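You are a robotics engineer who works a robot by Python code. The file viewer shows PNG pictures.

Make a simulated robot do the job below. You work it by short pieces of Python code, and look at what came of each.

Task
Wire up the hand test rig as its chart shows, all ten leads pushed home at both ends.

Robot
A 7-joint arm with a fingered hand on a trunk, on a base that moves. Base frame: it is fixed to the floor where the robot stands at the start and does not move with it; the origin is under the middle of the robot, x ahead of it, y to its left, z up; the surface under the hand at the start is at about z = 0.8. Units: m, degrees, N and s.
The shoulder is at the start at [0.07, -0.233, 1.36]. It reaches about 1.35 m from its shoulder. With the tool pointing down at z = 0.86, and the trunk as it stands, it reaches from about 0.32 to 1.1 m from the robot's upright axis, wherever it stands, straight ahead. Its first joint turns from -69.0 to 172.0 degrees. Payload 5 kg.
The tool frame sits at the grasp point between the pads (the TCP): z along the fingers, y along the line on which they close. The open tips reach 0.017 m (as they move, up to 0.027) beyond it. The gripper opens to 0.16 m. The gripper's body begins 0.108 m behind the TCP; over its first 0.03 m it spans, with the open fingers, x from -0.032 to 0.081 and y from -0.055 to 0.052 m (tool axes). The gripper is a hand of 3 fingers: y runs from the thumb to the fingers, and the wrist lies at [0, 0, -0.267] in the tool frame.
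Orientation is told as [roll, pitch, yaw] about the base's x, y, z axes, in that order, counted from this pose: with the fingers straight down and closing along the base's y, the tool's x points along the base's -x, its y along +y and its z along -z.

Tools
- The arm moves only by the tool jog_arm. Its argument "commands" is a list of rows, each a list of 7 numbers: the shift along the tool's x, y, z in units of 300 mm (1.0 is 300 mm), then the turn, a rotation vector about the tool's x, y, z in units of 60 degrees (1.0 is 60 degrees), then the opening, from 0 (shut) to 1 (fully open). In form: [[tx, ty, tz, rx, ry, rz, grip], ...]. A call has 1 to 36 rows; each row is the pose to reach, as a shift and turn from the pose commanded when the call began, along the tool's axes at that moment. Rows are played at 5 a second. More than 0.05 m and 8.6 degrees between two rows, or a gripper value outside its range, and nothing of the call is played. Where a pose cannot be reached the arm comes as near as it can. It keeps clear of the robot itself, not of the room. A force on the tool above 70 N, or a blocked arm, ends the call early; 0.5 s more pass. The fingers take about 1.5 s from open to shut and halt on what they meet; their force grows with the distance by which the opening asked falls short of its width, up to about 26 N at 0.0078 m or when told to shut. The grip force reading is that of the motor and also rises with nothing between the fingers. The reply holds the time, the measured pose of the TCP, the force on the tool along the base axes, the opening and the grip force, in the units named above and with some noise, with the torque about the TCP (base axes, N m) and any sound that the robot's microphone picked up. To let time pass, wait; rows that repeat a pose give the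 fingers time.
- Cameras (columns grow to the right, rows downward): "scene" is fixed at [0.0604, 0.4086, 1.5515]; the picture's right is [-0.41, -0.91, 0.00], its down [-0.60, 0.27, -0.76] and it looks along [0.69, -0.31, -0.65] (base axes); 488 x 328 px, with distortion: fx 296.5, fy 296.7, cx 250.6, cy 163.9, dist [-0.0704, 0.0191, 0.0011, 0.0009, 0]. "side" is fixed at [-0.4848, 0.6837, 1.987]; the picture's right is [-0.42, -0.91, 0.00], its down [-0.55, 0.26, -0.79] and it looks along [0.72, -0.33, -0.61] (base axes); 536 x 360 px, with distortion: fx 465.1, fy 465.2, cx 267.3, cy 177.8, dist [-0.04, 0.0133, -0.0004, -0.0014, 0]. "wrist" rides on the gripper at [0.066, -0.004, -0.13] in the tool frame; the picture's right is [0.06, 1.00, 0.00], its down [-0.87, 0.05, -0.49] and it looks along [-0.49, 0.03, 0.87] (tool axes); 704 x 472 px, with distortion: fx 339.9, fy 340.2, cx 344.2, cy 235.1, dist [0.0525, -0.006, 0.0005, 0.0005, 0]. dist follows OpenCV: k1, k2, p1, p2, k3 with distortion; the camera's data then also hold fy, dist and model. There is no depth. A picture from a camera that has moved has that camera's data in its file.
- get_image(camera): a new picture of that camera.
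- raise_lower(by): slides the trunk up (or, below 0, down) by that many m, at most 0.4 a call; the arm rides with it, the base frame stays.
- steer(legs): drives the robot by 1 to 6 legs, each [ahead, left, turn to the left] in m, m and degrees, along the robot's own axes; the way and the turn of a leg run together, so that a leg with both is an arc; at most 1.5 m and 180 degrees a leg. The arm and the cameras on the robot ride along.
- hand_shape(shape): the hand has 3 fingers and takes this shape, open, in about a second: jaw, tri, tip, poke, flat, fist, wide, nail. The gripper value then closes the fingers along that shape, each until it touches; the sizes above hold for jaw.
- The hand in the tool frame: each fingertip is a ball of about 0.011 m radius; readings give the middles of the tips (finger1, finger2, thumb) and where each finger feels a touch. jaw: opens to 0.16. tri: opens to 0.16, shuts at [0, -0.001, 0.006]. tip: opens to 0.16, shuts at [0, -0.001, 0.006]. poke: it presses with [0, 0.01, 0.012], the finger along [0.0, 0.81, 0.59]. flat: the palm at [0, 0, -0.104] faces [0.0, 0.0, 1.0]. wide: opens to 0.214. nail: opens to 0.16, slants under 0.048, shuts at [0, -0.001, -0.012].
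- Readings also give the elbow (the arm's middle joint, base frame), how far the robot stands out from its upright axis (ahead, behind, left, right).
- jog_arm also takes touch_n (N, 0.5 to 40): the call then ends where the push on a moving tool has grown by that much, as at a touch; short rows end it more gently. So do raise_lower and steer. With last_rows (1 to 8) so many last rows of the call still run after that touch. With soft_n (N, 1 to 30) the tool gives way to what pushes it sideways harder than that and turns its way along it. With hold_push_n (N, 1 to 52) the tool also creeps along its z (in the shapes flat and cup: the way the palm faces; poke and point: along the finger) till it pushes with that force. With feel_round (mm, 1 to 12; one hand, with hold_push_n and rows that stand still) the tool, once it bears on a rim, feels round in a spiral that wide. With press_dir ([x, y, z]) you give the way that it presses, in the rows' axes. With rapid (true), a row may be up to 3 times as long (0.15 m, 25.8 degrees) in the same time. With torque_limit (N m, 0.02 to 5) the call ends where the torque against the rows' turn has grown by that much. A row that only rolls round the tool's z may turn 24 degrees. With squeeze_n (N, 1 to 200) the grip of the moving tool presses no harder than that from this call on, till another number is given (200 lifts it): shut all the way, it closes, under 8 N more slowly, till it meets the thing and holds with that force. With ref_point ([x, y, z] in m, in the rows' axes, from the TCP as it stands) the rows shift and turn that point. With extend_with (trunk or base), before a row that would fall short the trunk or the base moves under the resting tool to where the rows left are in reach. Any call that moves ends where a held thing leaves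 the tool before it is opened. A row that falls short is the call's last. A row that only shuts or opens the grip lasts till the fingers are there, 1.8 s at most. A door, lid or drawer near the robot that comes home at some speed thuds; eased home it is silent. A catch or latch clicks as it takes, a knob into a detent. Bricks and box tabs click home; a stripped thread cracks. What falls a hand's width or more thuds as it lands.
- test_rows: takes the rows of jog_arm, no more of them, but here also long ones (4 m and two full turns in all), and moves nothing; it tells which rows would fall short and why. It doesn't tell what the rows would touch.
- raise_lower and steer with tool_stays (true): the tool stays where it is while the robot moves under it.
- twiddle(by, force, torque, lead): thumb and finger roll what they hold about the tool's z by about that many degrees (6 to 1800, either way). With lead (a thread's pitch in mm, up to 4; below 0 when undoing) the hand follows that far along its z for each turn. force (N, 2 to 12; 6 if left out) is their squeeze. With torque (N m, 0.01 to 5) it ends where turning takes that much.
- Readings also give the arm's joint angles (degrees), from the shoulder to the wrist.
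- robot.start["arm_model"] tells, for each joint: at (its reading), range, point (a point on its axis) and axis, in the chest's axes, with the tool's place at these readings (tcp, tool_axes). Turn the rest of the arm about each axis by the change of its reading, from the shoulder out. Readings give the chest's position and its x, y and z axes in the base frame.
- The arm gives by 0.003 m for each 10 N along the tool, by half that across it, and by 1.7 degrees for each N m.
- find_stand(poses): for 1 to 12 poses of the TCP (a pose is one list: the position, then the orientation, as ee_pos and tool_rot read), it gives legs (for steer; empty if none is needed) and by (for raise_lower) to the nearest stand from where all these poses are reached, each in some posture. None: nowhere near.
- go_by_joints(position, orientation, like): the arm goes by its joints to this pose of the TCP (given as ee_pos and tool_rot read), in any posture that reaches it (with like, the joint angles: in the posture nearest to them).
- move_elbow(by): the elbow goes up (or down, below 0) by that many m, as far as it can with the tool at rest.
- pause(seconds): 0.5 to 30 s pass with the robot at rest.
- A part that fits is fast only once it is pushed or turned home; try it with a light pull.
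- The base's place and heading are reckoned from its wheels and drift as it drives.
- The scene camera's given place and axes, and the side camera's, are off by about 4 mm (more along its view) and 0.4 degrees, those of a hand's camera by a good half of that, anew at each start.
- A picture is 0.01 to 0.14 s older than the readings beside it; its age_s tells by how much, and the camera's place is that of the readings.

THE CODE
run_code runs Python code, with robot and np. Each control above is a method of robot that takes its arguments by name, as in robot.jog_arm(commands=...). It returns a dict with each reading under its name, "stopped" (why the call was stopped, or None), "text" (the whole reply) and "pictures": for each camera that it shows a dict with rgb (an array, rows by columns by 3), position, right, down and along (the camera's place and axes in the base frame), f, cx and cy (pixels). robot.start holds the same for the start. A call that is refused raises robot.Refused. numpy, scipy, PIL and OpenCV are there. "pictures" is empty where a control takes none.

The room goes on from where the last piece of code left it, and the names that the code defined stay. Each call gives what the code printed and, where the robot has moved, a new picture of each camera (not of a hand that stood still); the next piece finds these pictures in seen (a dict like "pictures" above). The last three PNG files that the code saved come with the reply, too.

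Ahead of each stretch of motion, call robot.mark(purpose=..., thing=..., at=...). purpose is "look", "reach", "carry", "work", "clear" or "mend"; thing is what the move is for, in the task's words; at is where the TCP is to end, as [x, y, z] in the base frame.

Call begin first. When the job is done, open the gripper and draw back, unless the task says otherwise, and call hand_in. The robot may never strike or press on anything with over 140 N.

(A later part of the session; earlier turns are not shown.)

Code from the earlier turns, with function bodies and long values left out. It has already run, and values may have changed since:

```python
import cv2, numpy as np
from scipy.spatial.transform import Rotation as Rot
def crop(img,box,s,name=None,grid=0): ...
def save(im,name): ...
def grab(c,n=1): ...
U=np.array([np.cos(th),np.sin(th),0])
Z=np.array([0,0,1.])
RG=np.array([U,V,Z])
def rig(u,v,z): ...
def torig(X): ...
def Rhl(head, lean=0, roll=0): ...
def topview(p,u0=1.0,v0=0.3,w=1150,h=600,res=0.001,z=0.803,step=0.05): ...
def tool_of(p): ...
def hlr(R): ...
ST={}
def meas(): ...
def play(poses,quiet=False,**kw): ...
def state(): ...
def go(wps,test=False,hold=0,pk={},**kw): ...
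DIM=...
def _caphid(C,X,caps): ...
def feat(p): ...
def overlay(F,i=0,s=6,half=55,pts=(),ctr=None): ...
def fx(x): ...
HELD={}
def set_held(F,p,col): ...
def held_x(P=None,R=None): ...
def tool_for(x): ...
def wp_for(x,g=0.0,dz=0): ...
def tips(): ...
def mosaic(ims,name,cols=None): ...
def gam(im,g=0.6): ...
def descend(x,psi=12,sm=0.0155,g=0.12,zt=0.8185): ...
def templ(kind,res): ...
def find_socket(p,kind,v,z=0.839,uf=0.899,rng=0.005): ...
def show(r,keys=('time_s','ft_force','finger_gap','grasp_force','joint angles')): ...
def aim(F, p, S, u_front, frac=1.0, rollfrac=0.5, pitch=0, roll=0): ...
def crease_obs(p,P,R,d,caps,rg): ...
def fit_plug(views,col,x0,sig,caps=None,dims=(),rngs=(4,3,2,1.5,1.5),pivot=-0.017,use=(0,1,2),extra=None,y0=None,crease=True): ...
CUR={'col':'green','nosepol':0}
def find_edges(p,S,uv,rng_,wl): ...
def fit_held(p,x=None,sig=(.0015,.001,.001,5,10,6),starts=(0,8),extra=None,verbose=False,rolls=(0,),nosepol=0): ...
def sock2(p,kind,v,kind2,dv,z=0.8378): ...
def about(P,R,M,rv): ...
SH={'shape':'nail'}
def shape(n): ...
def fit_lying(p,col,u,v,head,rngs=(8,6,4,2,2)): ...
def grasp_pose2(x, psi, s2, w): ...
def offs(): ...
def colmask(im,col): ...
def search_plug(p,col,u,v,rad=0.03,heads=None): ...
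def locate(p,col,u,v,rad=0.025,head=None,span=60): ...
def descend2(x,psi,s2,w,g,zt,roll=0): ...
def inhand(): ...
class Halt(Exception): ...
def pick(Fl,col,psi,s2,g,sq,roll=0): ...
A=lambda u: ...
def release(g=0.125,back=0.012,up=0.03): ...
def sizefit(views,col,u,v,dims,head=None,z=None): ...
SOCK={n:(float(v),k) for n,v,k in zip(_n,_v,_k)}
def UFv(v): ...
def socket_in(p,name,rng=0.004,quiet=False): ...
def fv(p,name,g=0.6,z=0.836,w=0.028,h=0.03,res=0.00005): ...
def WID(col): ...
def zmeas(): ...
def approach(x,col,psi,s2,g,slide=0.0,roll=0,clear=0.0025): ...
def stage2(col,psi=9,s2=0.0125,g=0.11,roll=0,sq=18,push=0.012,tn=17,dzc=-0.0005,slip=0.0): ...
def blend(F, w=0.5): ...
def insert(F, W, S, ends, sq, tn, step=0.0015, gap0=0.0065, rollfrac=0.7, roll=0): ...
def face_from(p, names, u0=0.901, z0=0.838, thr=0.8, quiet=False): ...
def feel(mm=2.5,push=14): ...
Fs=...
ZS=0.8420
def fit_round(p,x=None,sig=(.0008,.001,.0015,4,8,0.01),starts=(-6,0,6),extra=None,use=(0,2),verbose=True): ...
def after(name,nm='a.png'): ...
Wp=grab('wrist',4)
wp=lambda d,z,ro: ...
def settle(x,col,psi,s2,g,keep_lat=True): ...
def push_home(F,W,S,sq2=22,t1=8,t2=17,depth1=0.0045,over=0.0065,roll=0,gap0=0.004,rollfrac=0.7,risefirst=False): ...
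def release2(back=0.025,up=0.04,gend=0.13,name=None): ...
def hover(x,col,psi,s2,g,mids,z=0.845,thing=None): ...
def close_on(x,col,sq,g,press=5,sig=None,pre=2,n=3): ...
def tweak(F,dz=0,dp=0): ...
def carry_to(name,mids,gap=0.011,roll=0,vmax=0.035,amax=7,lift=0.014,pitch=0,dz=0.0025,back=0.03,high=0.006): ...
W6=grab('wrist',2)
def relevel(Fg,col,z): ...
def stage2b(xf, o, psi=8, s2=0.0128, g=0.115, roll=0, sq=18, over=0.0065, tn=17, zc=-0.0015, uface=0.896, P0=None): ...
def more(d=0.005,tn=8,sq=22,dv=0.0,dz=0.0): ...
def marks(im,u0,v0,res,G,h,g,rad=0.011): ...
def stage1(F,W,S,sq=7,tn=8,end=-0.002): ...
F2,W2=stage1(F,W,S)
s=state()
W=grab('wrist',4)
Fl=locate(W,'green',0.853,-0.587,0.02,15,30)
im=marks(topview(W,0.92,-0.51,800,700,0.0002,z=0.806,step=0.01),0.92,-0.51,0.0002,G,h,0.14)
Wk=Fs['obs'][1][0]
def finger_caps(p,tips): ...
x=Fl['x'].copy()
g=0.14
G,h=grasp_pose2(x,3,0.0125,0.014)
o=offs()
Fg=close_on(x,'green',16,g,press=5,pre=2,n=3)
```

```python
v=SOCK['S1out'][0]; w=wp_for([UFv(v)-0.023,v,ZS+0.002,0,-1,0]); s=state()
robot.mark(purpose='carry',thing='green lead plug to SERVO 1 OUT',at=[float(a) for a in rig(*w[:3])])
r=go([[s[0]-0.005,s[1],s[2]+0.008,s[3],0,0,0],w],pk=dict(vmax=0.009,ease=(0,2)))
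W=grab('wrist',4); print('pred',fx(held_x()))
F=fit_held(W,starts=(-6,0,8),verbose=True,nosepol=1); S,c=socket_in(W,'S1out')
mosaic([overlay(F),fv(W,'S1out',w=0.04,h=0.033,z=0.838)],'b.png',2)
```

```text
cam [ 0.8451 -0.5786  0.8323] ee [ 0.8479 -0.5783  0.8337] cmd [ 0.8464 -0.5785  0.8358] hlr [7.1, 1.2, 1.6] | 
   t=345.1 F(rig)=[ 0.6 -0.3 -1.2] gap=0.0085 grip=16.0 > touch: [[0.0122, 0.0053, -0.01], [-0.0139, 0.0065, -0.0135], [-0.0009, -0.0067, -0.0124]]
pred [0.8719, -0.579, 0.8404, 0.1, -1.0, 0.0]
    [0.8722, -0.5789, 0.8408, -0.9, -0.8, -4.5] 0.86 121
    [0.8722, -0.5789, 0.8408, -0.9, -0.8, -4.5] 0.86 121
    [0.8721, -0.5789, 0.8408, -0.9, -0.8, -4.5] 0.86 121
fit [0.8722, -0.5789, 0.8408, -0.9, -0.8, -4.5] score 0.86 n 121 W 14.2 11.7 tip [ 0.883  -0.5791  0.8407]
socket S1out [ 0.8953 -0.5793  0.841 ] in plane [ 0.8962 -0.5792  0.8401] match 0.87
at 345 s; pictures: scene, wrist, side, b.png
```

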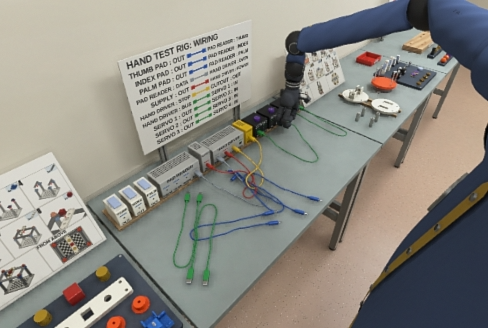

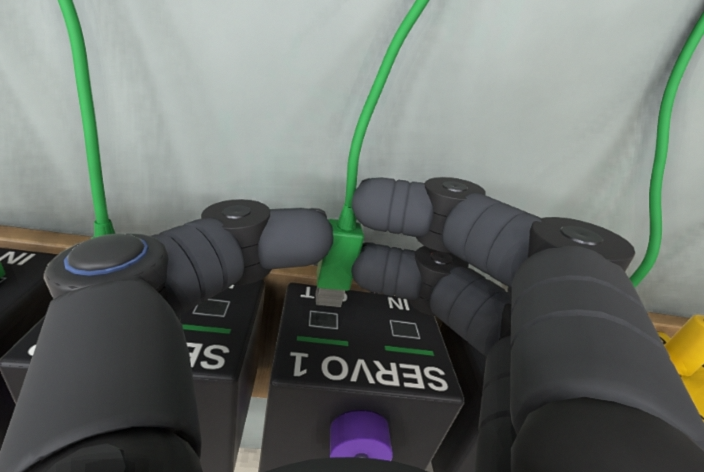

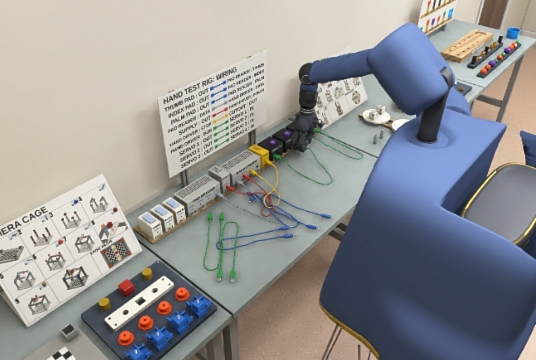

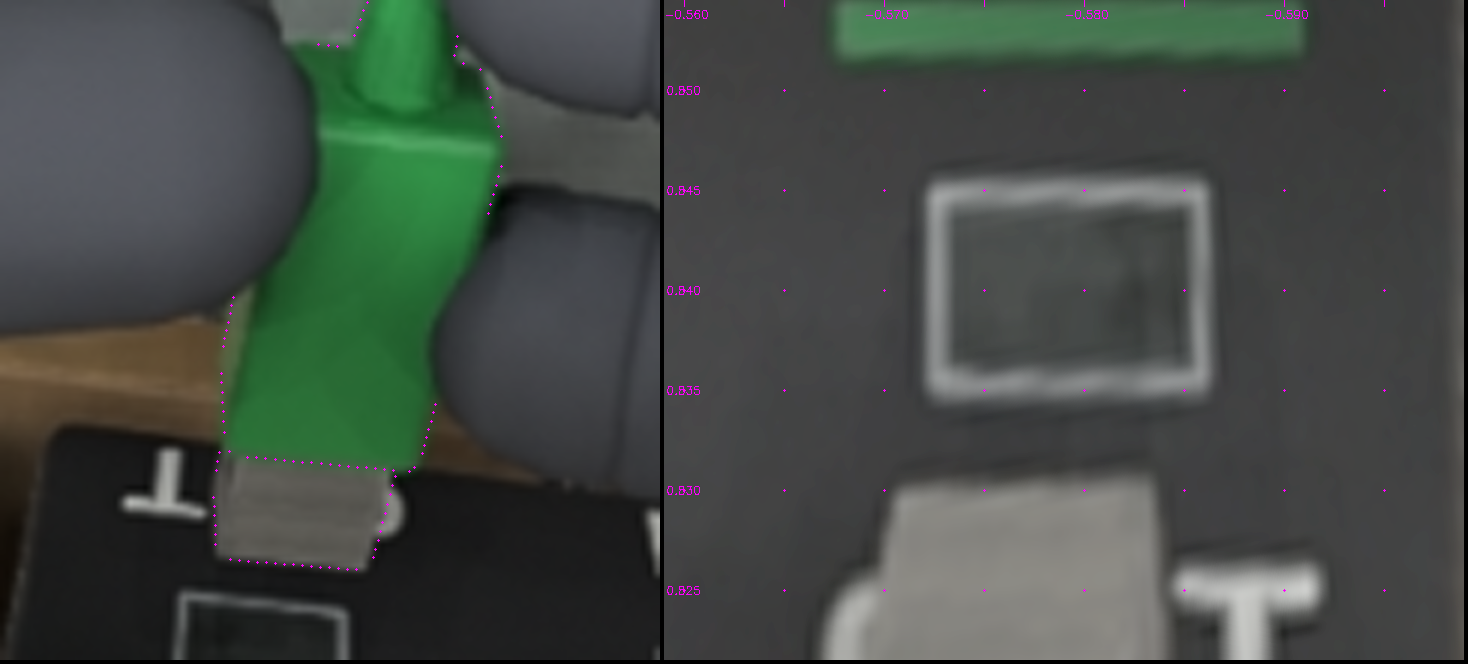

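```python
def push_home(F,W,S,sq2=24,t1=9,t2=20,depth1=0.0045,over=0.0065,roll=0,gap0=0.004,rollfrac=0.7,risefirst=False):
    col=HELD['col']; nL=DIM[col]['nL']+(0.0022 if col=='green' else 0); u0=F['x'][0]-S[0]; u1=max(-nL-gap0,u0+0.001)
    Pe,Re=aim(F,W,S,S[0],rollfrac=rollfrac,roll=roll); ST['home']=(Pe,Re)
    robot.mark(purpose='work',thing='push the %s plug home'%col,at=[float(a) for a in Pe])
    us=[u1,u1+0.0015]+list(np.arange(u1+0.003,-nL+depth1+1e-6,0.0015))
    if u1-u0>0.004: us=[u1-0.002]+us
    if risefirst: us=[u0,u0+0.003]+[u for u in us if u>u0+0.004]
    Pm0=tool_of(W)[0]
    r=play([(Pe+u*U,Re,0.0) for u in us],touch_n=t1)
    ST['snap']='snap' in r['text'] or 'click' in r['text']
    left=lambda:(S[0]-F['x'][0]-(0.5*(meas()[0]+ST['r']['ee_pos'])-Pm0)@U)*1000
    print('left to go %.1f mm'%left())
    if r['stopped']: return r
    st=0.0015 if nL<0.014 else 0.002
    r=play([(Pe+u*U,Re,0.0) for u in np.arange(us[-1]+st,over+1e-6,st)],touch_n=t2,squeeze_n=sq2)
    ST['snap']|='snap' in r['text'] or 'click' in r['text']; print('left to go %.1f mm'%left()); return r
print(hlr(aim(F,W,S,S[0],rollfrac=1.0,roll=-7)[1]))
r=push_home(F,W,S,roll=-7,rollfrac=1.0,depth1=0.0065,over=0.0105,t2=17)
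W2=after('S1out')
```

```text
[ 7.95  1.65 -1.06]
cam [ 0.8611 -0.5798  0.8332] ee [ 0.8623 -0.5778  0.8315] cmd [ 0.8631 -0.5797  0.8357] hlr [7.8, 1.6, -0.8] | 
   t=347.4 F(rig)=[-1.4  0.4 -0.7] gap=0.0081 grip=16.2 > touch: [[0.0125, 0.006, -0.011], [-0.0139, 0.0055, -0.0126], [-0.0022, -0.0072, -0.0128]]
left to go 6.5 mm
cam [ 0.8624 -0.5796  0.8318] ee [ 0.8635 -0.5795  0.8328] cmd [ 0.8624 -0.5796  0.8318] hlr [7.7, 1.6, -0.8] | stopped in row 6: the force on the tool changed by as much as was aske
   t=349.1 F(rig)=[-4.4 -0.5 -0.6] gap=0.0057 grip=24.1 > touch: [[0.0126, 0.0055, -0.0094], [-0.0137, 0.0077, -0.0123], [-0.0018, -0.0068, -0.0113]]
left to go 5.3 mm
at 349 s; pictures: scene, wrist, side, a.png
```

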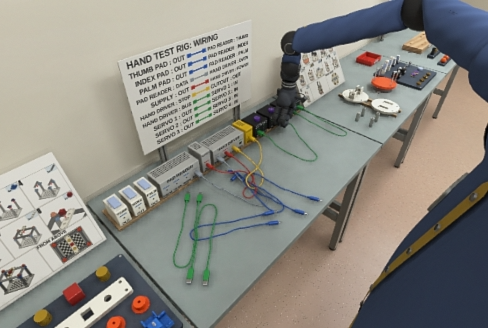

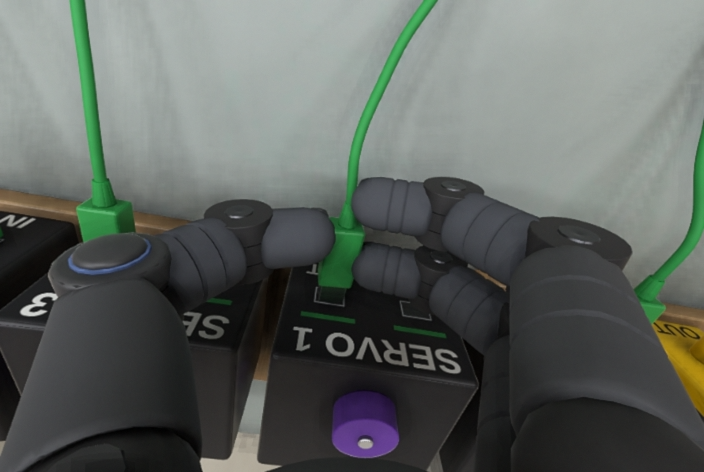

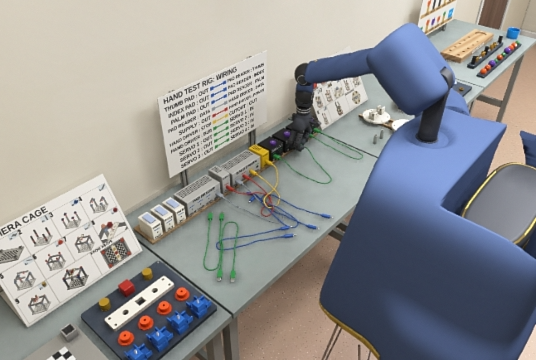

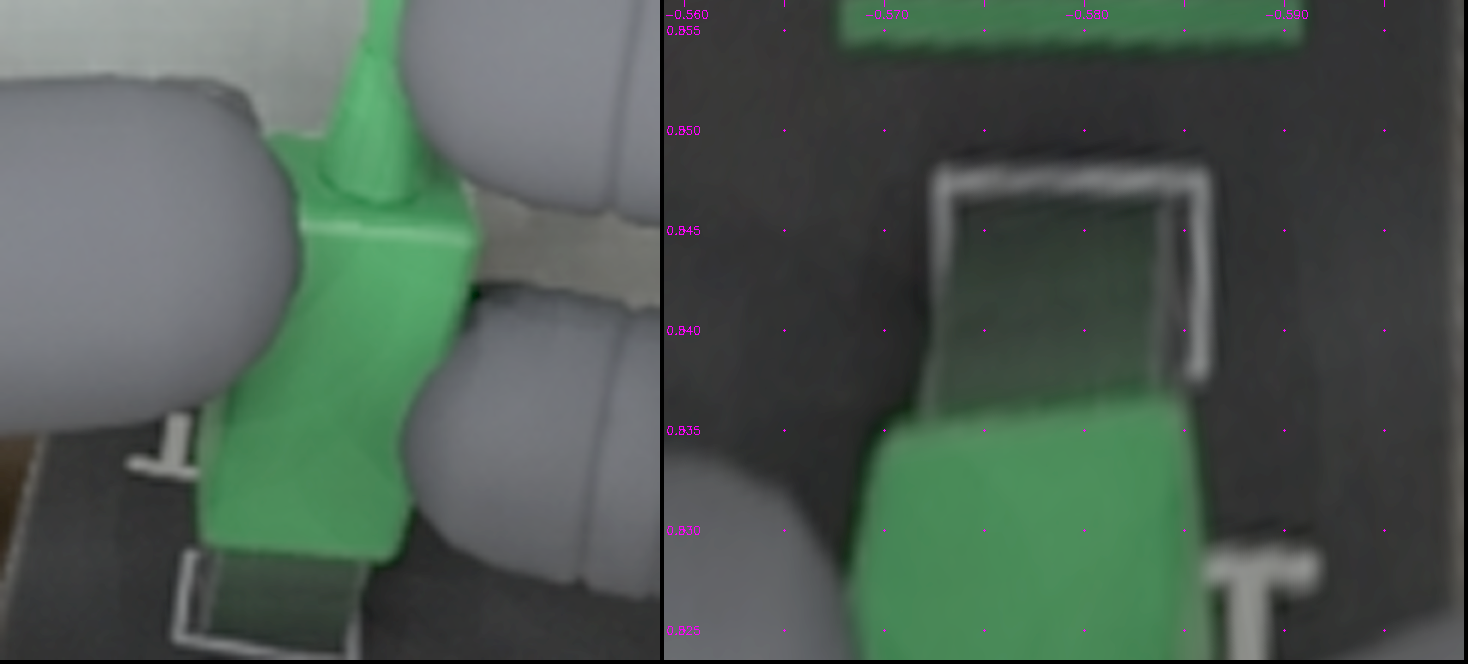

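```python
F=fit_held(W2,starts=(-4,4),nosepol=0,extra=lambda X:torig(X)[:,0]<0.8945,sig=(.003,.001,.001,5,10,10),rolls=(-4,)); set_held(F,W2,'green')
S,c=socket_in(W2,'S1out'); S=np.array([0.8965,-0.5793,0.8420])
Pe,Re=aim(F,W2,S,S[0],rollfrac=1.0,roll=0); u0=F['x'][0]-S[0]; print(hlr(Re),u0,torig(Pe+u0*U-ST['P']))
Rm=Rot.from_rotvec(0.5*Rot.from_matrix(Re@ST['R'].T).as_rotvec()).as_matrix()@ST['R']
r=play([(0.5*(ST['P']+Pe+u0*U)-0.0012*U,Rm,0.0),(Pe+(u0-0.0012)*U,Re,0.0)]+[(Pe+u*U,Re,0.0) for u in np.arange(u0+0.0005,0.0106,0.0015)],touch_n=16)
W3=after('S1out')
```

```text
fit [0.8884, -0.5791, 0.8403, 0.0, -0.4, -7.8] score 0.98 n 72 W 14.4 11.4 tip [ 0.8992 -0.5791  0.8402]
socket S1out [ 0.8968 -0.5792  0.8419] in plane [ 0.8962 -0.5793  0.8426] match 0.66
[7.32 3.06 6.85] -0.008142955401764684 [5.98079833e-05 9.67700935e-04 1.52171766e-03]
cam [ 0.8728 -0.5784  0.8323] ee [ 0.8749 -0.5775  0.8326] cmd [ 0.8728 -0.5784  0.8323] hlr [7.7, 3.2, 6.8] | stopped in row 15: the force on the tool changed by as much as was ask
   t=352.5 F(rig)=[-6.  -0.2 -4. ] gap=0.005 grip=24.1 > touch: [[0.0125, 0.0055, -0.0097], [-0.0129, 0.0065, -0.0116], [-0.0017, -0.0071, -0.0116]] > heard: snap
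at 353 s; pictures: scene, wrist, side, a.png
```

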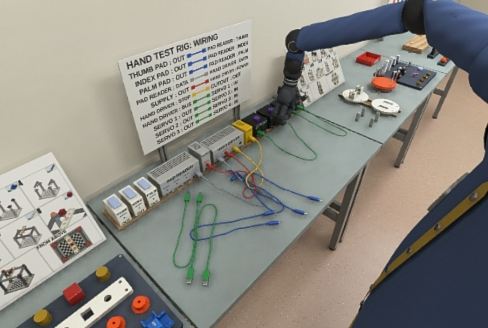

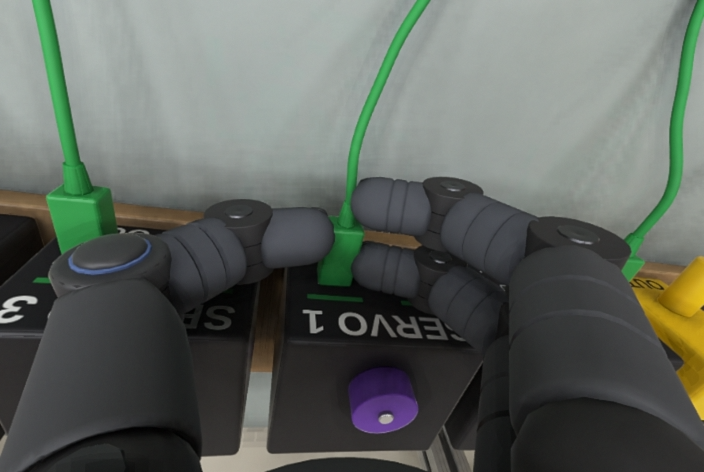

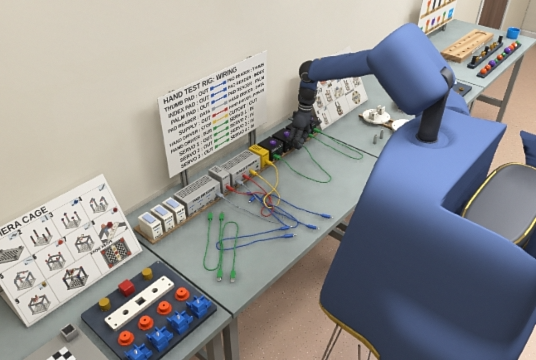

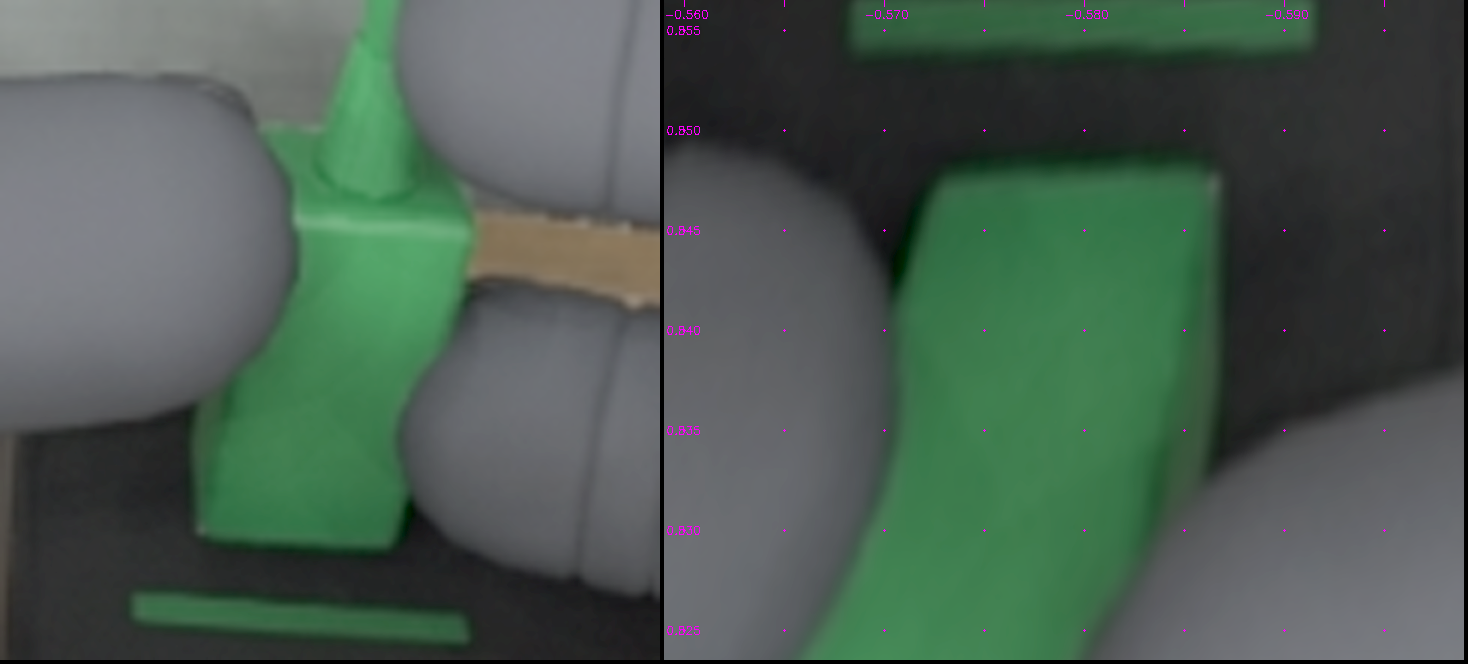

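```python
r=release2(name='green lead plug in SERVO 1 OUT',gend=0.14,back=0.02,up=0.035)
Sc=grab('scene',6); b=search_plug(Sc,'green',0.58,0.13,0.015,np.arange(110,160,3)); print(np.round(b,4))
x0=np.array([b[1]+0.002,b[2]+0.001,0,b[3]+1]); f=np.array([np.cos(np.radians(x0[3])),np.sin(np.radians(x0[3]))]); x0[:2]-=0.018*f
W=hover(x0,'green',8,0.0125,0.135,[[0.79,-0.52,0.895,18,0,3,0.135],[0.68,-0.20,0.915,70,0,0,0.135],[0.61,0.06,0.885,128,0,0,0.135]],z=0.845,thing='first plug of the next green lead')
Fl=locate(W,'green',b[1]+0.01,b[2]-0.01,0.012,b[3],25)
G,h=grasp_pose2(Fl['x'],8,0.0125,0.014)
im=marks(topview(W,0.68,0.21,750,700,0.0002,z=0.806,step=0.01),0.68,0.21,0.0002,G,h,0.135)
mosaic([overlay(Fl),im],'a.png',2)
```

```text
cam [ 0.853  -0.5786  0.8701] ee [ 0.853  -0.5771  0.8701] cmd [ 0.851  -0.5784  0.8673] hlr [7.7, 3.2, 6.8] | 
   t=354.4 F(rig)=[-0.   0.2 -0.5] gap=0.0213 grip=0.1 
[  1.2451   0.5692   0.1422 131.    ]
cam [0.6024 0.1106 0.8447] ee [0.6038 0.1121 0.8456] cmd [0.6008 0.1117 0.843 ] hlr [140.0, 0.1, 0.2] | 
   t=359.5 F(rig)=[0.  0.5 0.3] gap=0.0213 grip=0.1 
search [  1.323   0.57    0.144 131.   ]
lying [0.5709, 0.1432, 0.8061, 132.2, -2.1, -0.5] score 0.80 n 131
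at 360 s; pictures: scene, wrist, side, a.png
```

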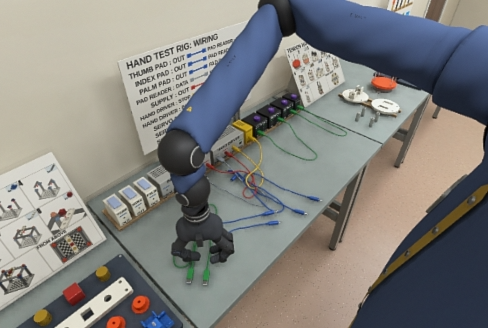

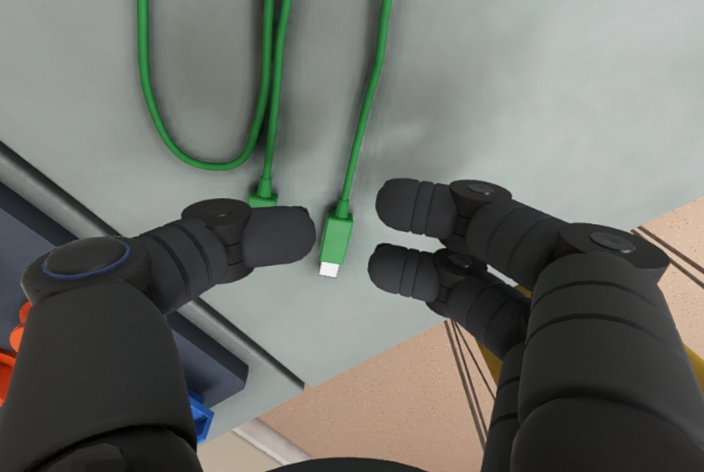

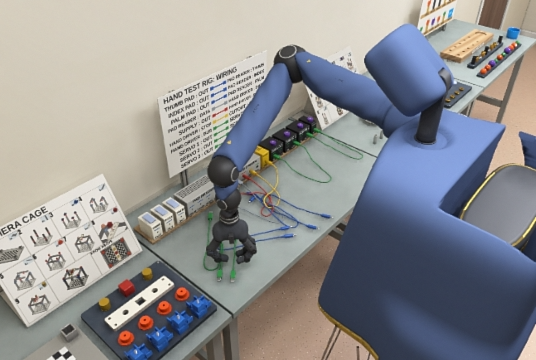

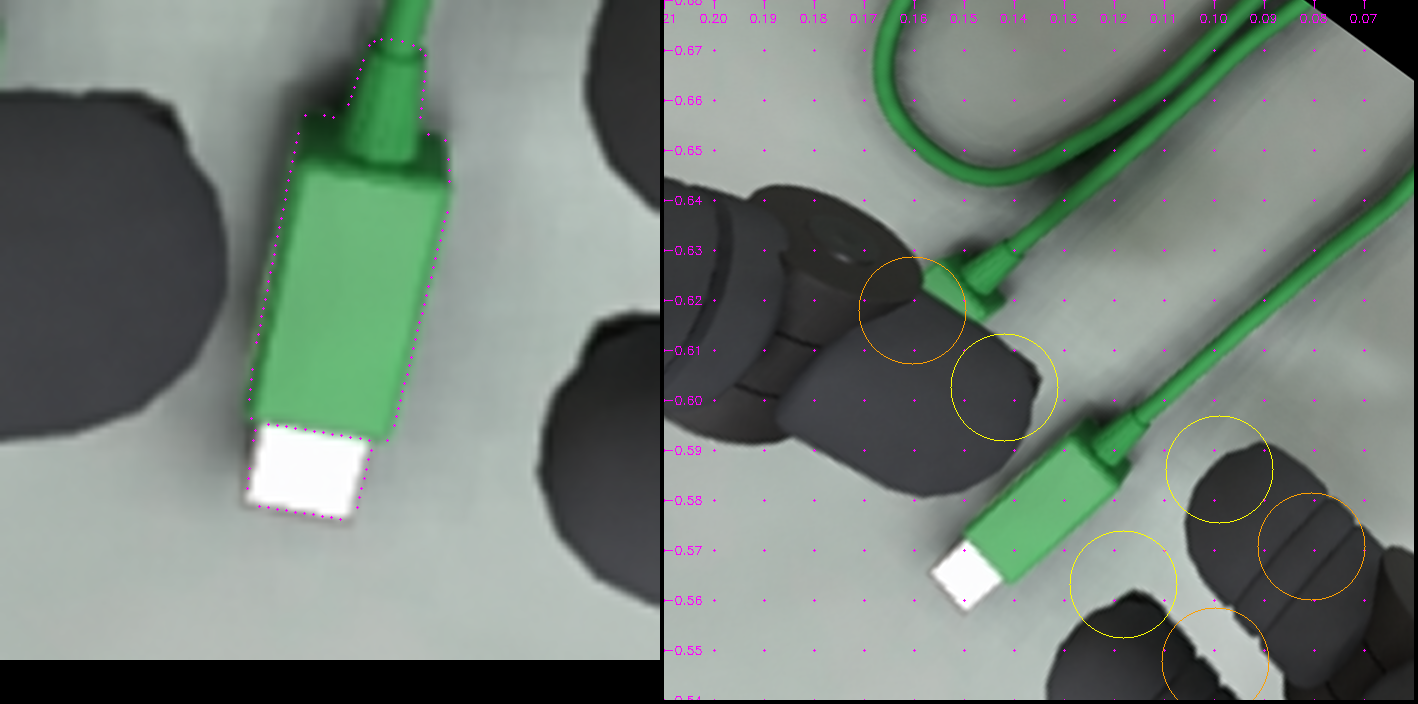

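```python
x=Fl['x'].copy(); x[4]=0; x[5]=0; x[2]=0.8066; g=0.135
r=approach(x,'green',8,0.0125,g,slide=0.02,clear=0.002)
Fg=close_on(x,'green',16,g,press=5,pre=2,n=3)
print(tips())
save(overlay(Fg),'a.png')
```

```text
cam [0.5884 0.1273 0.8025] ee [0.5908 0.1267 0.8037] cmd [0.5869 0.1264 0.7996] hlr [139.8, -0.0, -0.1] | 
   t=362.3 F(rig)=[ 1.4 -0.3  3.6] gap=0.0222 grip=0.0 > touch: [-, -, [-0.0066, -0.0484, -0.0088]]
cam [0.589  0.1275 0.8027] ee [0.5913 0.1268 0.8038] cmd [0.589  0.1275 0.8027] hlr [139.8, 0.1, -0.3] | stopped in row 2: the force on the tool changed by as much as was aske
   t=363.2 F(rig)=[-0.1 -0.2  0.4] gap=0.0221 grip=0.1 > touch: [-, -, [-0.0013, -0.0401, -0.007]]
Traceback (most recent call last):
  File "code130", line 2, in <module>
    r=approach(x,'green',8,0.0125,g,slide=0.02,clear=0.002)
Halt: stopped high
at 363 s; pictures: scene, wrist, side
```

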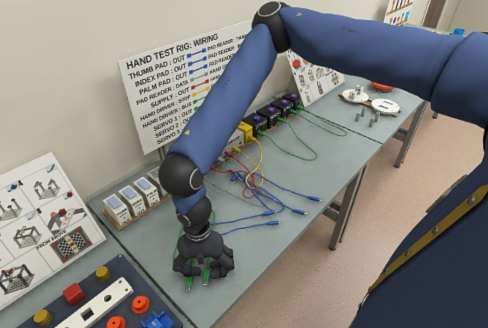

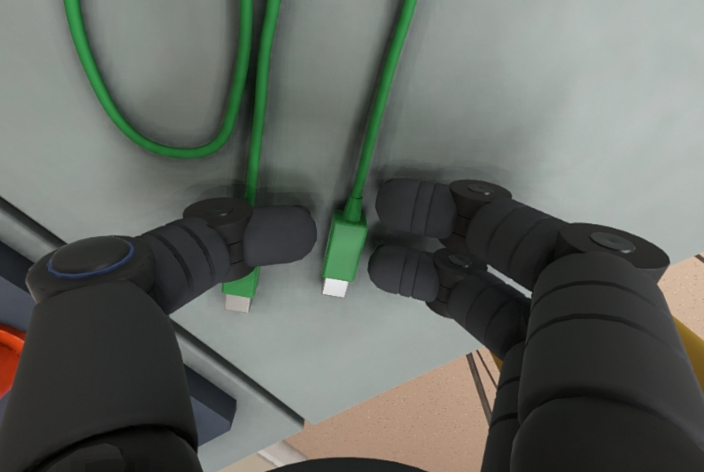

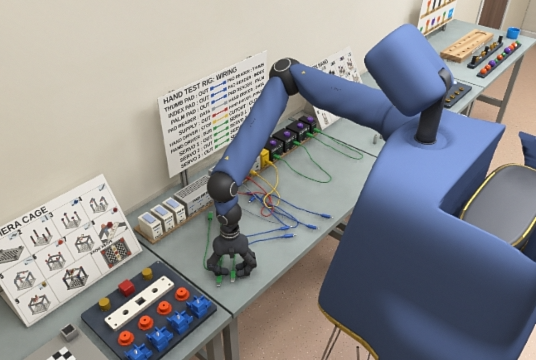

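```python
r=play([(ST['P'],ST['R'],0.0)]*3,squeeze_n=18)
W=grab('wrist',3); CUR['col']='green'
Fg=fit_plug([W],'green',x,[.003,.003,.0007,5,3,6],caps=[finger_caps(W,tips())],rngs=(6,4,3,2,2))
set_held(Fg,W,'green'); print('grasped',fx(Fg['x']),'score %.2f'%Fg['score'],inhand()); Fg['W']=W; print(tips())
save(overlay(Fg),'a.png')
```

```text
cam [0.5888 0.1275 0.8032] ee [0.5895 0.1278 0.8041] cmd [0.589  0.1275 0.8027] hlr [139.8, 0.1, -0.0] | 
   t=364.7 F(rig)=[-0.7 -0.   0.1] gap=0.0063 grip=17.8 > mean force: [-0.03, -0.22, 0.83] > touch: [[0.0116, 0.005, -0.0033], [-0.0118, 0.0065, -0.0063], [-0.0039, -0.0077, -0.006]]
grasped [0.5712, 0.1467, 0.8059, 132.1, -3.8, -0.1] score 0.63 [[-43.1, 9.1, 6.0], [-13.9, 15.7, 8.6], [-25.0, -15.6, 8.8]]
[[0.0151, 0.0114, -0.0116], [-0.0148, 0.014, -0.0122], [0.0003, -0.0155, -0.0132]]
at 365 s; pictures: scene, wrist, side, a.png
```

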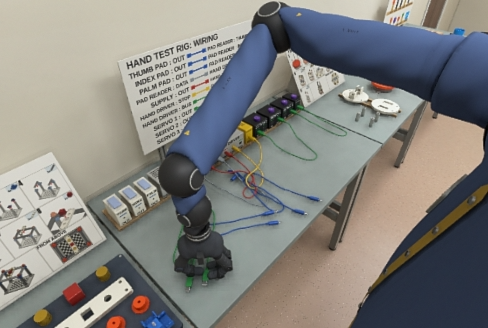

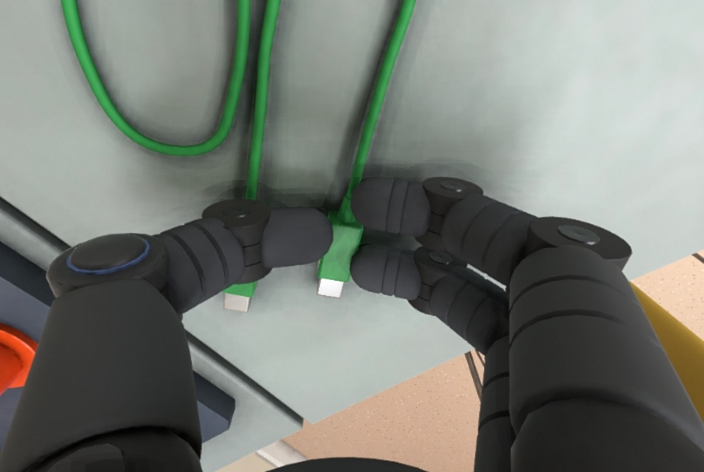

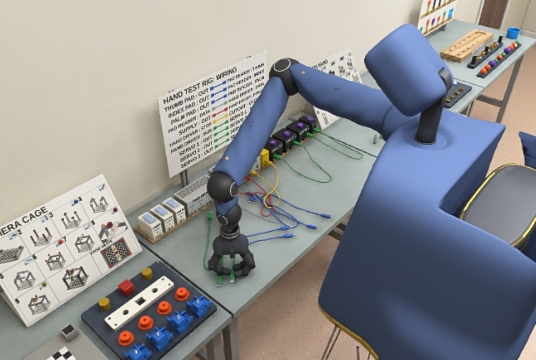

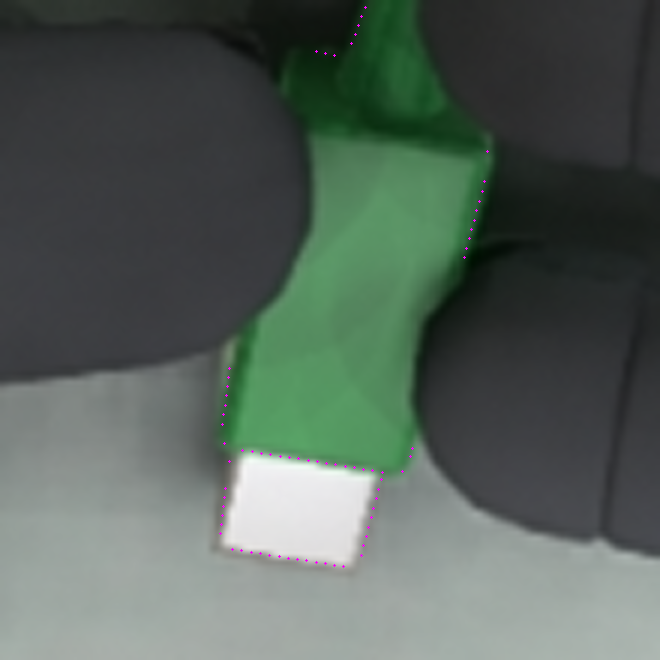

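```python
Fg=relevel(Fg,'green',0.8066)
robot.mark(purpose='carry',thing='green lead plug to SERVO 2 OUT',at=[float(a) for a in rig(0.847,-0.483,0.84)])
s=state(); r=go([[s[0],s[1],s[2]+0.012,s[3],0,0,0],[s[0]+0.006,s[1]-0.012,s[2]+0.035,s[3]-3,0,0,0]],pk=dict(vmax=0.01,ease=(0,0)))
W=grab('wrist',3); print('pred',fx(held_x()),tips())
F=fit_held(W,starts=(-6,0,8),verbose=True,rolls=(0,))
save(overlay(F),'a.png')
```

```text
level [0.5712, 0.1468, 0.8065, 131.7, -0.2, 0.0] score 0.41 [[-42.7, 8.8, 8.0], [-13.5, 15.6, 8.8], [-24.3, -15.7, 9.8]]
cam [0.5952 0.1139 0.8379] ee [0.5958 0.1137 0.837 ] cmd [0.595  0.1155 0.8377] hlr [137.0, -0.0, 0.1] | 
   t=365.9 F(rig)=[-0.4 -0.2  0.6] gap=0.006 grip=17.8 > touch: [[0.0112, 0.0046, -0.0033], [-0.012, 0.0063, -0.006], [-0.0039, -0.0072, -0.0057]]
pred [0.5785, 0.134, 0.8412, 128.8, -0.4, 0.2] [[0.0151, 0.0114, -0.0116], [-0.0148, 0.014, -0.0122], [0.0003, -0.0155, -0.0132]]
    [0.5784, 0.1337, 0.8406, 129.7, -3.6, -0.7] 0.89 87
    [0.5784, 0.1337, 0.8406, 129.7, -3.6, -0.7] 0.89 87
    [0.5784, 0.1337, 0.8406, 129.7, -3.6, -0.7] 0.89 87
fit [0.5784, 0.1337, 0.8406, 129.7, -3.6, -0.7] score 0.89 n 87 W 14.0 9.7 tip [0.5715 0.142  0.8399]
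at 366 s; pictures: scene, wrist, side, a.png
```

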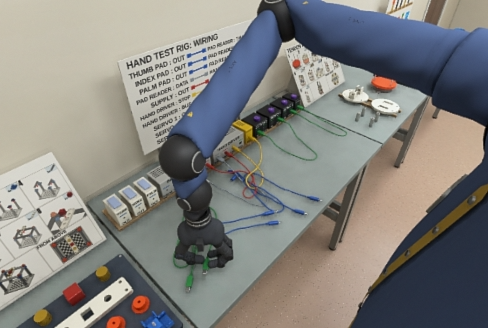

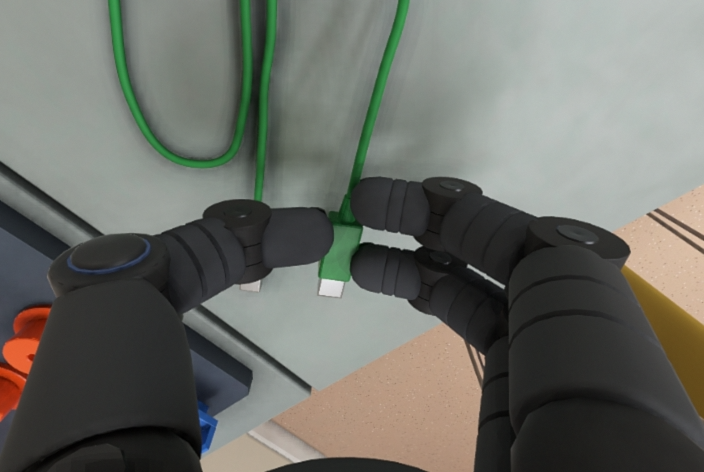

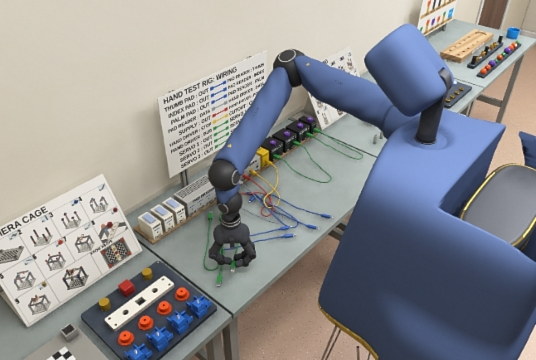

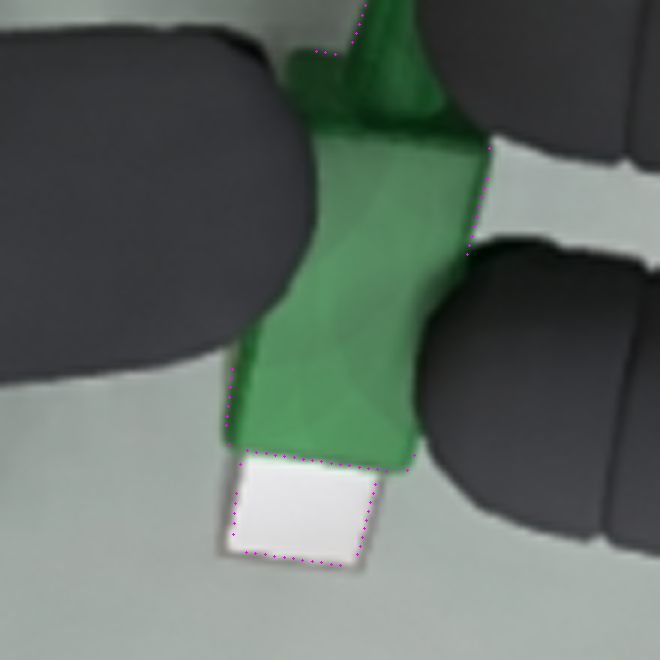

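```python
def carry_on(name,mids,gap=0.012,roll=0,vmax=0.035,amax=7,pitch=0,dz=0.001,back=0.03,high=0.008):
    col=HELD['col']; v=SOCK[name][0]
    w=wp_for([UFv(v)-DIM[col]['nL']-gap,v,ZS+dz,0,pitch,roll]); w0=list(w); w0[0]-=back; w0[2]+=high
    return go(list(mids)+[w0,w],pk=dict(vmax=vmax,amax=amax,ease=(1,3)))
r=carry_on('S2out',[[0.64,0.04,0.90,120,0,0,0],[0.76,-0.24,0.98,60,0,0,0],[0.79,-0.49,0.97,10,0,0,0],[0.795,-0.485,0.875,8,0,0,0]],vmax=0.034,pitch=-2,roll=1,back=0.015)
W=grab('wrist',4); print('pred',fx(held_x()))
F=fit_held(W,starts=(-6,0,8),verbose=True,nosepol=1); S,c=socket_in(W,'S2out')
mosaic([overlay(F),fv(W,'S2out',w=0.04,h=0.033,z=0.838)],'b.png',2)
```

```text
cam [ 0.8505 -0.4823  0.8421] ee [ 0.8509 -0.4817  0.8421] cmd [ 0.847  -0.4833  0.8405] hlr [8.5, -1.7, 0.8] | 
   t=371.9 F(rig)=[0.1 0.2 0.3] gap=0.0057 grip=18.1 > touch: [[0.0113, 0.0048, -0.0028], [-0.012, 0.0063, -0.0066], [-0.0045, -0.0079, -0.0061]]
pred [0.8767, -0.4818, 0.8446, 0.3, -2.1, 0.5]
    [0.8767, -0.4816, 0.8445, 1.2, -2.5, -3.1] 0.86 96
    [0.8767, -0.4816, 0.8445, 1.2, -2.5, -3.1] 0.86 96
    [0.8767, -0.4816, 0.8445, 1.2, -2.5, -3.1] 0.86 96
fit [0.8767, -0.4816, 0.8445, 1.2, -2.5, -3.1] score 0.86 n 96 W 14.1 11.4 tip [ 0.8875 -0.4813  0.844 ]
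socket S2out [ 0.8961 -0.4831  0.8417] in plane [ 0.896  -0.4831  0.8419] match 0.72
at 372 s; pictures: scene, wrist, side, b.png
```

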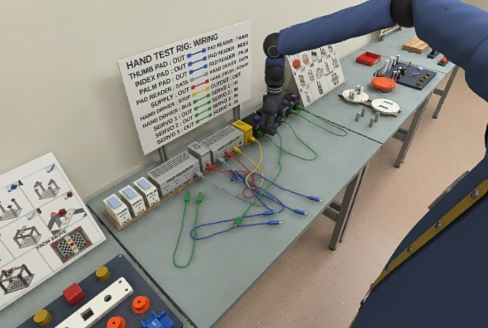

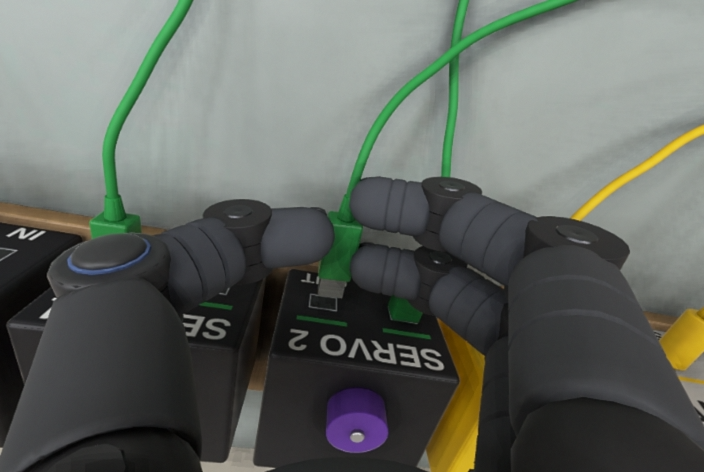

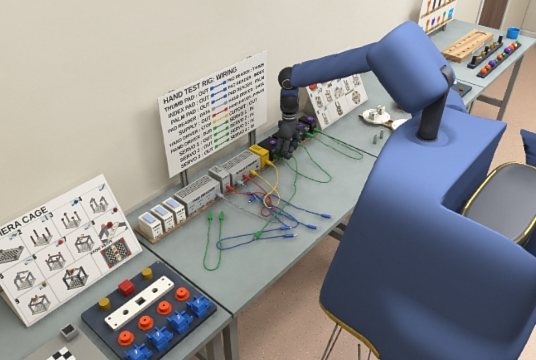

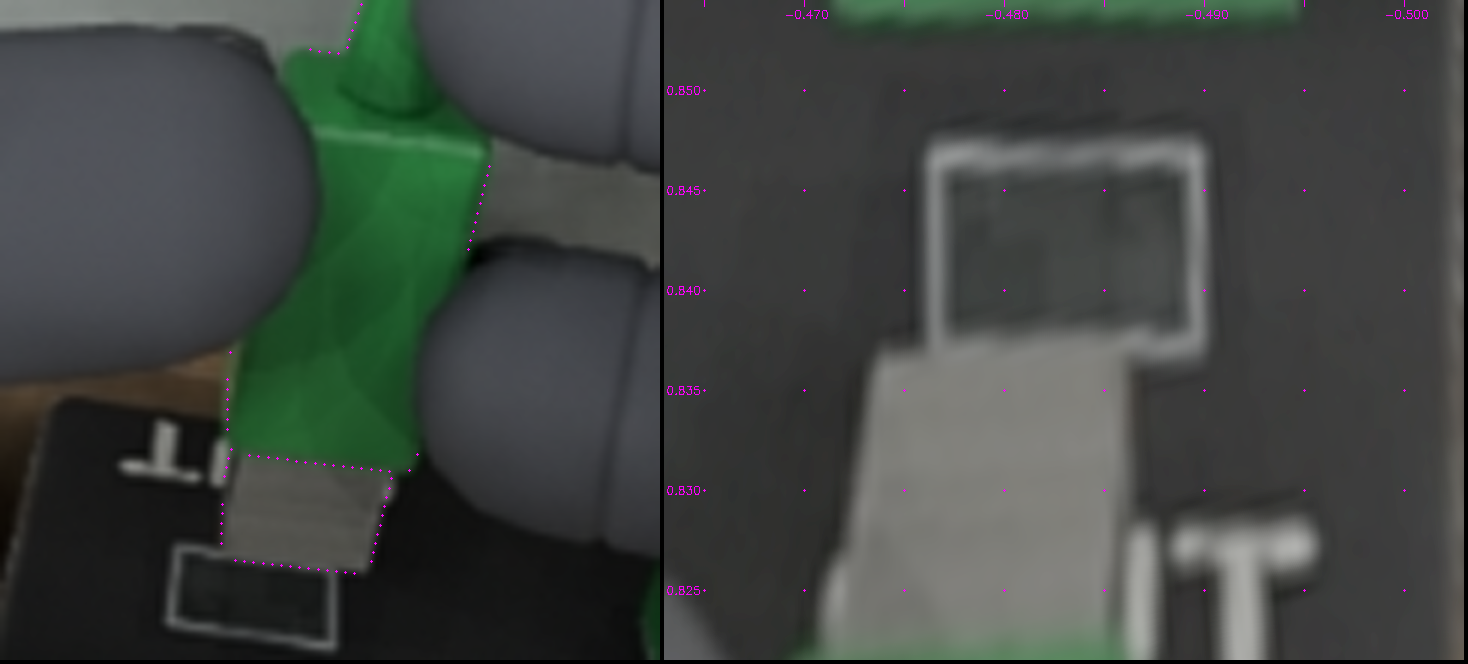

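```python
S=np.array([0.8965,-0.4831,0.8413])
Ft=tweak(F,-0.0004,2.0)
print(hlr(aim(Ft,W,S,S[0],rollfrac=1.0,roll=-1)[1]))
r=push_home(Ft,W,S,roll=-1,rollfrac=1.0,depth1=0.008,over=0.0095,t1=9,t2=16,sq2=24,gap0=0.003)
W2=after('S2out')
```

```text
[ 6.98 -0.79  3.24]
cam [ 0.8617 -0.4841  0.8403] ee [ 0.8641 -0.4823  0.8401] cmd [ 0.8613 -0.4842  0.8375] hlr [7.2, -1.0, 2.9] | 
   t=373.9 F(rig)=[-6.   0.1  1.5] gap=0.0054 grip=18.4 > touch: [[0.0087, 0.004, -0.0023], [-0.0121, 0.0063, -0.0032], [-0.0018, -0.0073, -0.0043]]
left to go 7.4 mm
cam [ 0.8772 -0.4844  0.8414] ee [ 0.8769 -0.4835  0.8403] cmd [ 0.8763 -0.4842  0.8375] hlr [7.4, -0.9, 2.9] | 
   t=376.4 F(rig)=[-11.   -0.3   4.5] gap=0.0002 grip=23.4 > touch: [-, [-0.0115, 0.0102, -0.0025], [-0.0049, -0.0046, -0.0033]]
left to go -6.7 mm
at 376 s; pictures: scene, wrist, side, a.png
```

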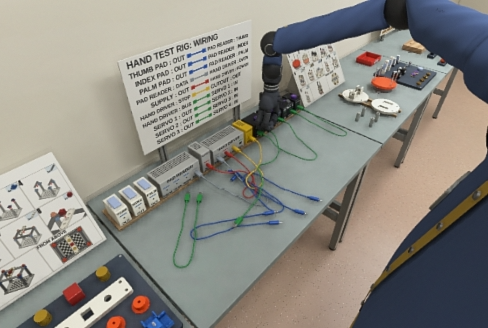

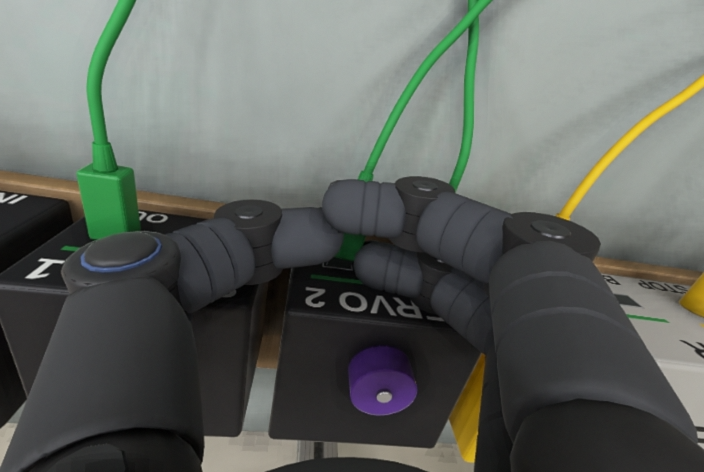

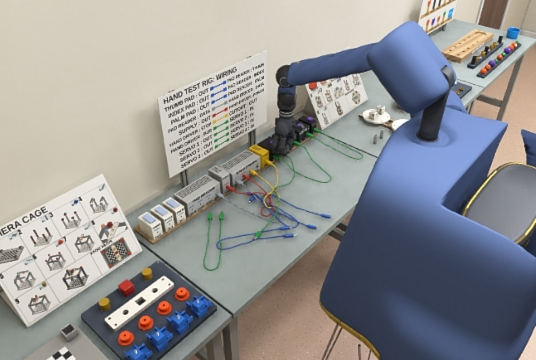

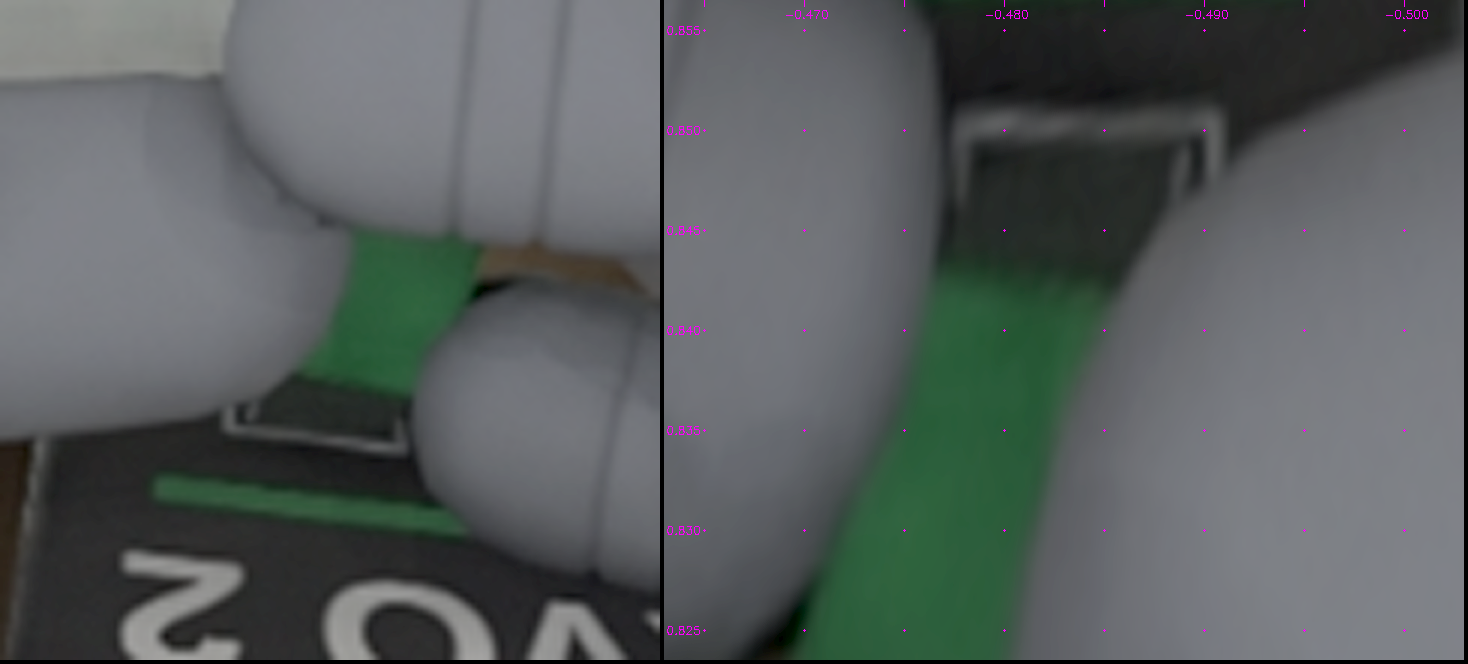

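```python
def nail_pose(xf,psi,s2,roll,dz=0.0):
    # tool pose (measured frame) for the usual nail grip on a plug whose body front is at xf, pointing along u
    G,h=grasp_pose2([xf[0],xf[1],0,0],psi,s2,0.014); Rv=Rhl(h,0,0); Pv=rig(G[0],G[1],xf[2]-0.0078+dz)
    M=rig(G[0],xf[1],xf[2]); D=Rot.from_rotvec(U*np.radians(roll)).as_matrix(); return M+D@(Pv-M),D@Rv
o=np.array([-0.0035,-0.0005,-0.0026])   # commanded minus measured, without load
xf=[0.8925,-0.4831,0.840]
P1,R1=nail_pose(xf,8,0.0128,7); Pm,Rm=meas(); O=RG.T@o
robot.mark(purpose='work',thing='grip the green plug anew and push it home',at=[float(a) for a in P1+0.006*U])
Rh=Rot.from_rotvec(0.5*Rot.from_matrix(R1@ST['R'].T).as_rotvec()).as_matrix()@ST['R']
r=play([(Pm+O-0.001*U,ST['R'],0.125),(0.5*(Pm+P1)+O+0.002*Z,Rh,0.125),(P1+O+0.0035*Z,R1,0.125)])
W3=grab('wrist',3); CUR['col']='green'; CUR['nosepol']=0
Fx=max([fit_plug([W3],'green',[0.8915,-0.4831,0.8405,0,p0,0],[.003,.001,.0007,5,10,3],caps=[finger_caps(W3,tips())],rngs=(5,4,3,2,2),pivot=0.005,extra=lambda X:torig(X)[:,0]<0.8945) for p0 in (0,8)],key=lambda F:F['score']); print(fx(Fx['x']),Fx['score'],Fx['n'])
mosaic([overlay(Fx),fv(W3,'S2out',w=0.04,h=0.033,z=0.838)],'b.png',2)
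```

```text
cam [ 0.868  -0.4833  0.8368] ee [ 0.8683 -0.4831  0.8367] cmd [ 0.8635 -0.4836  0.833 ] hlr [8.2, 0.7, 6.8] | 
   t=377.4 F(rig)=[-0.2 -0.8  2.3] gap=0.0166 grip=0.0 > touch: [-, [-0.0163, 0.0345, -0.0054], -]
[0.894, -0.483, 0.841, -5.3, 2.0, -1.4] 0.9218182531443806 130
at 377 s; pictures: scene, wrist, side, b.png
```

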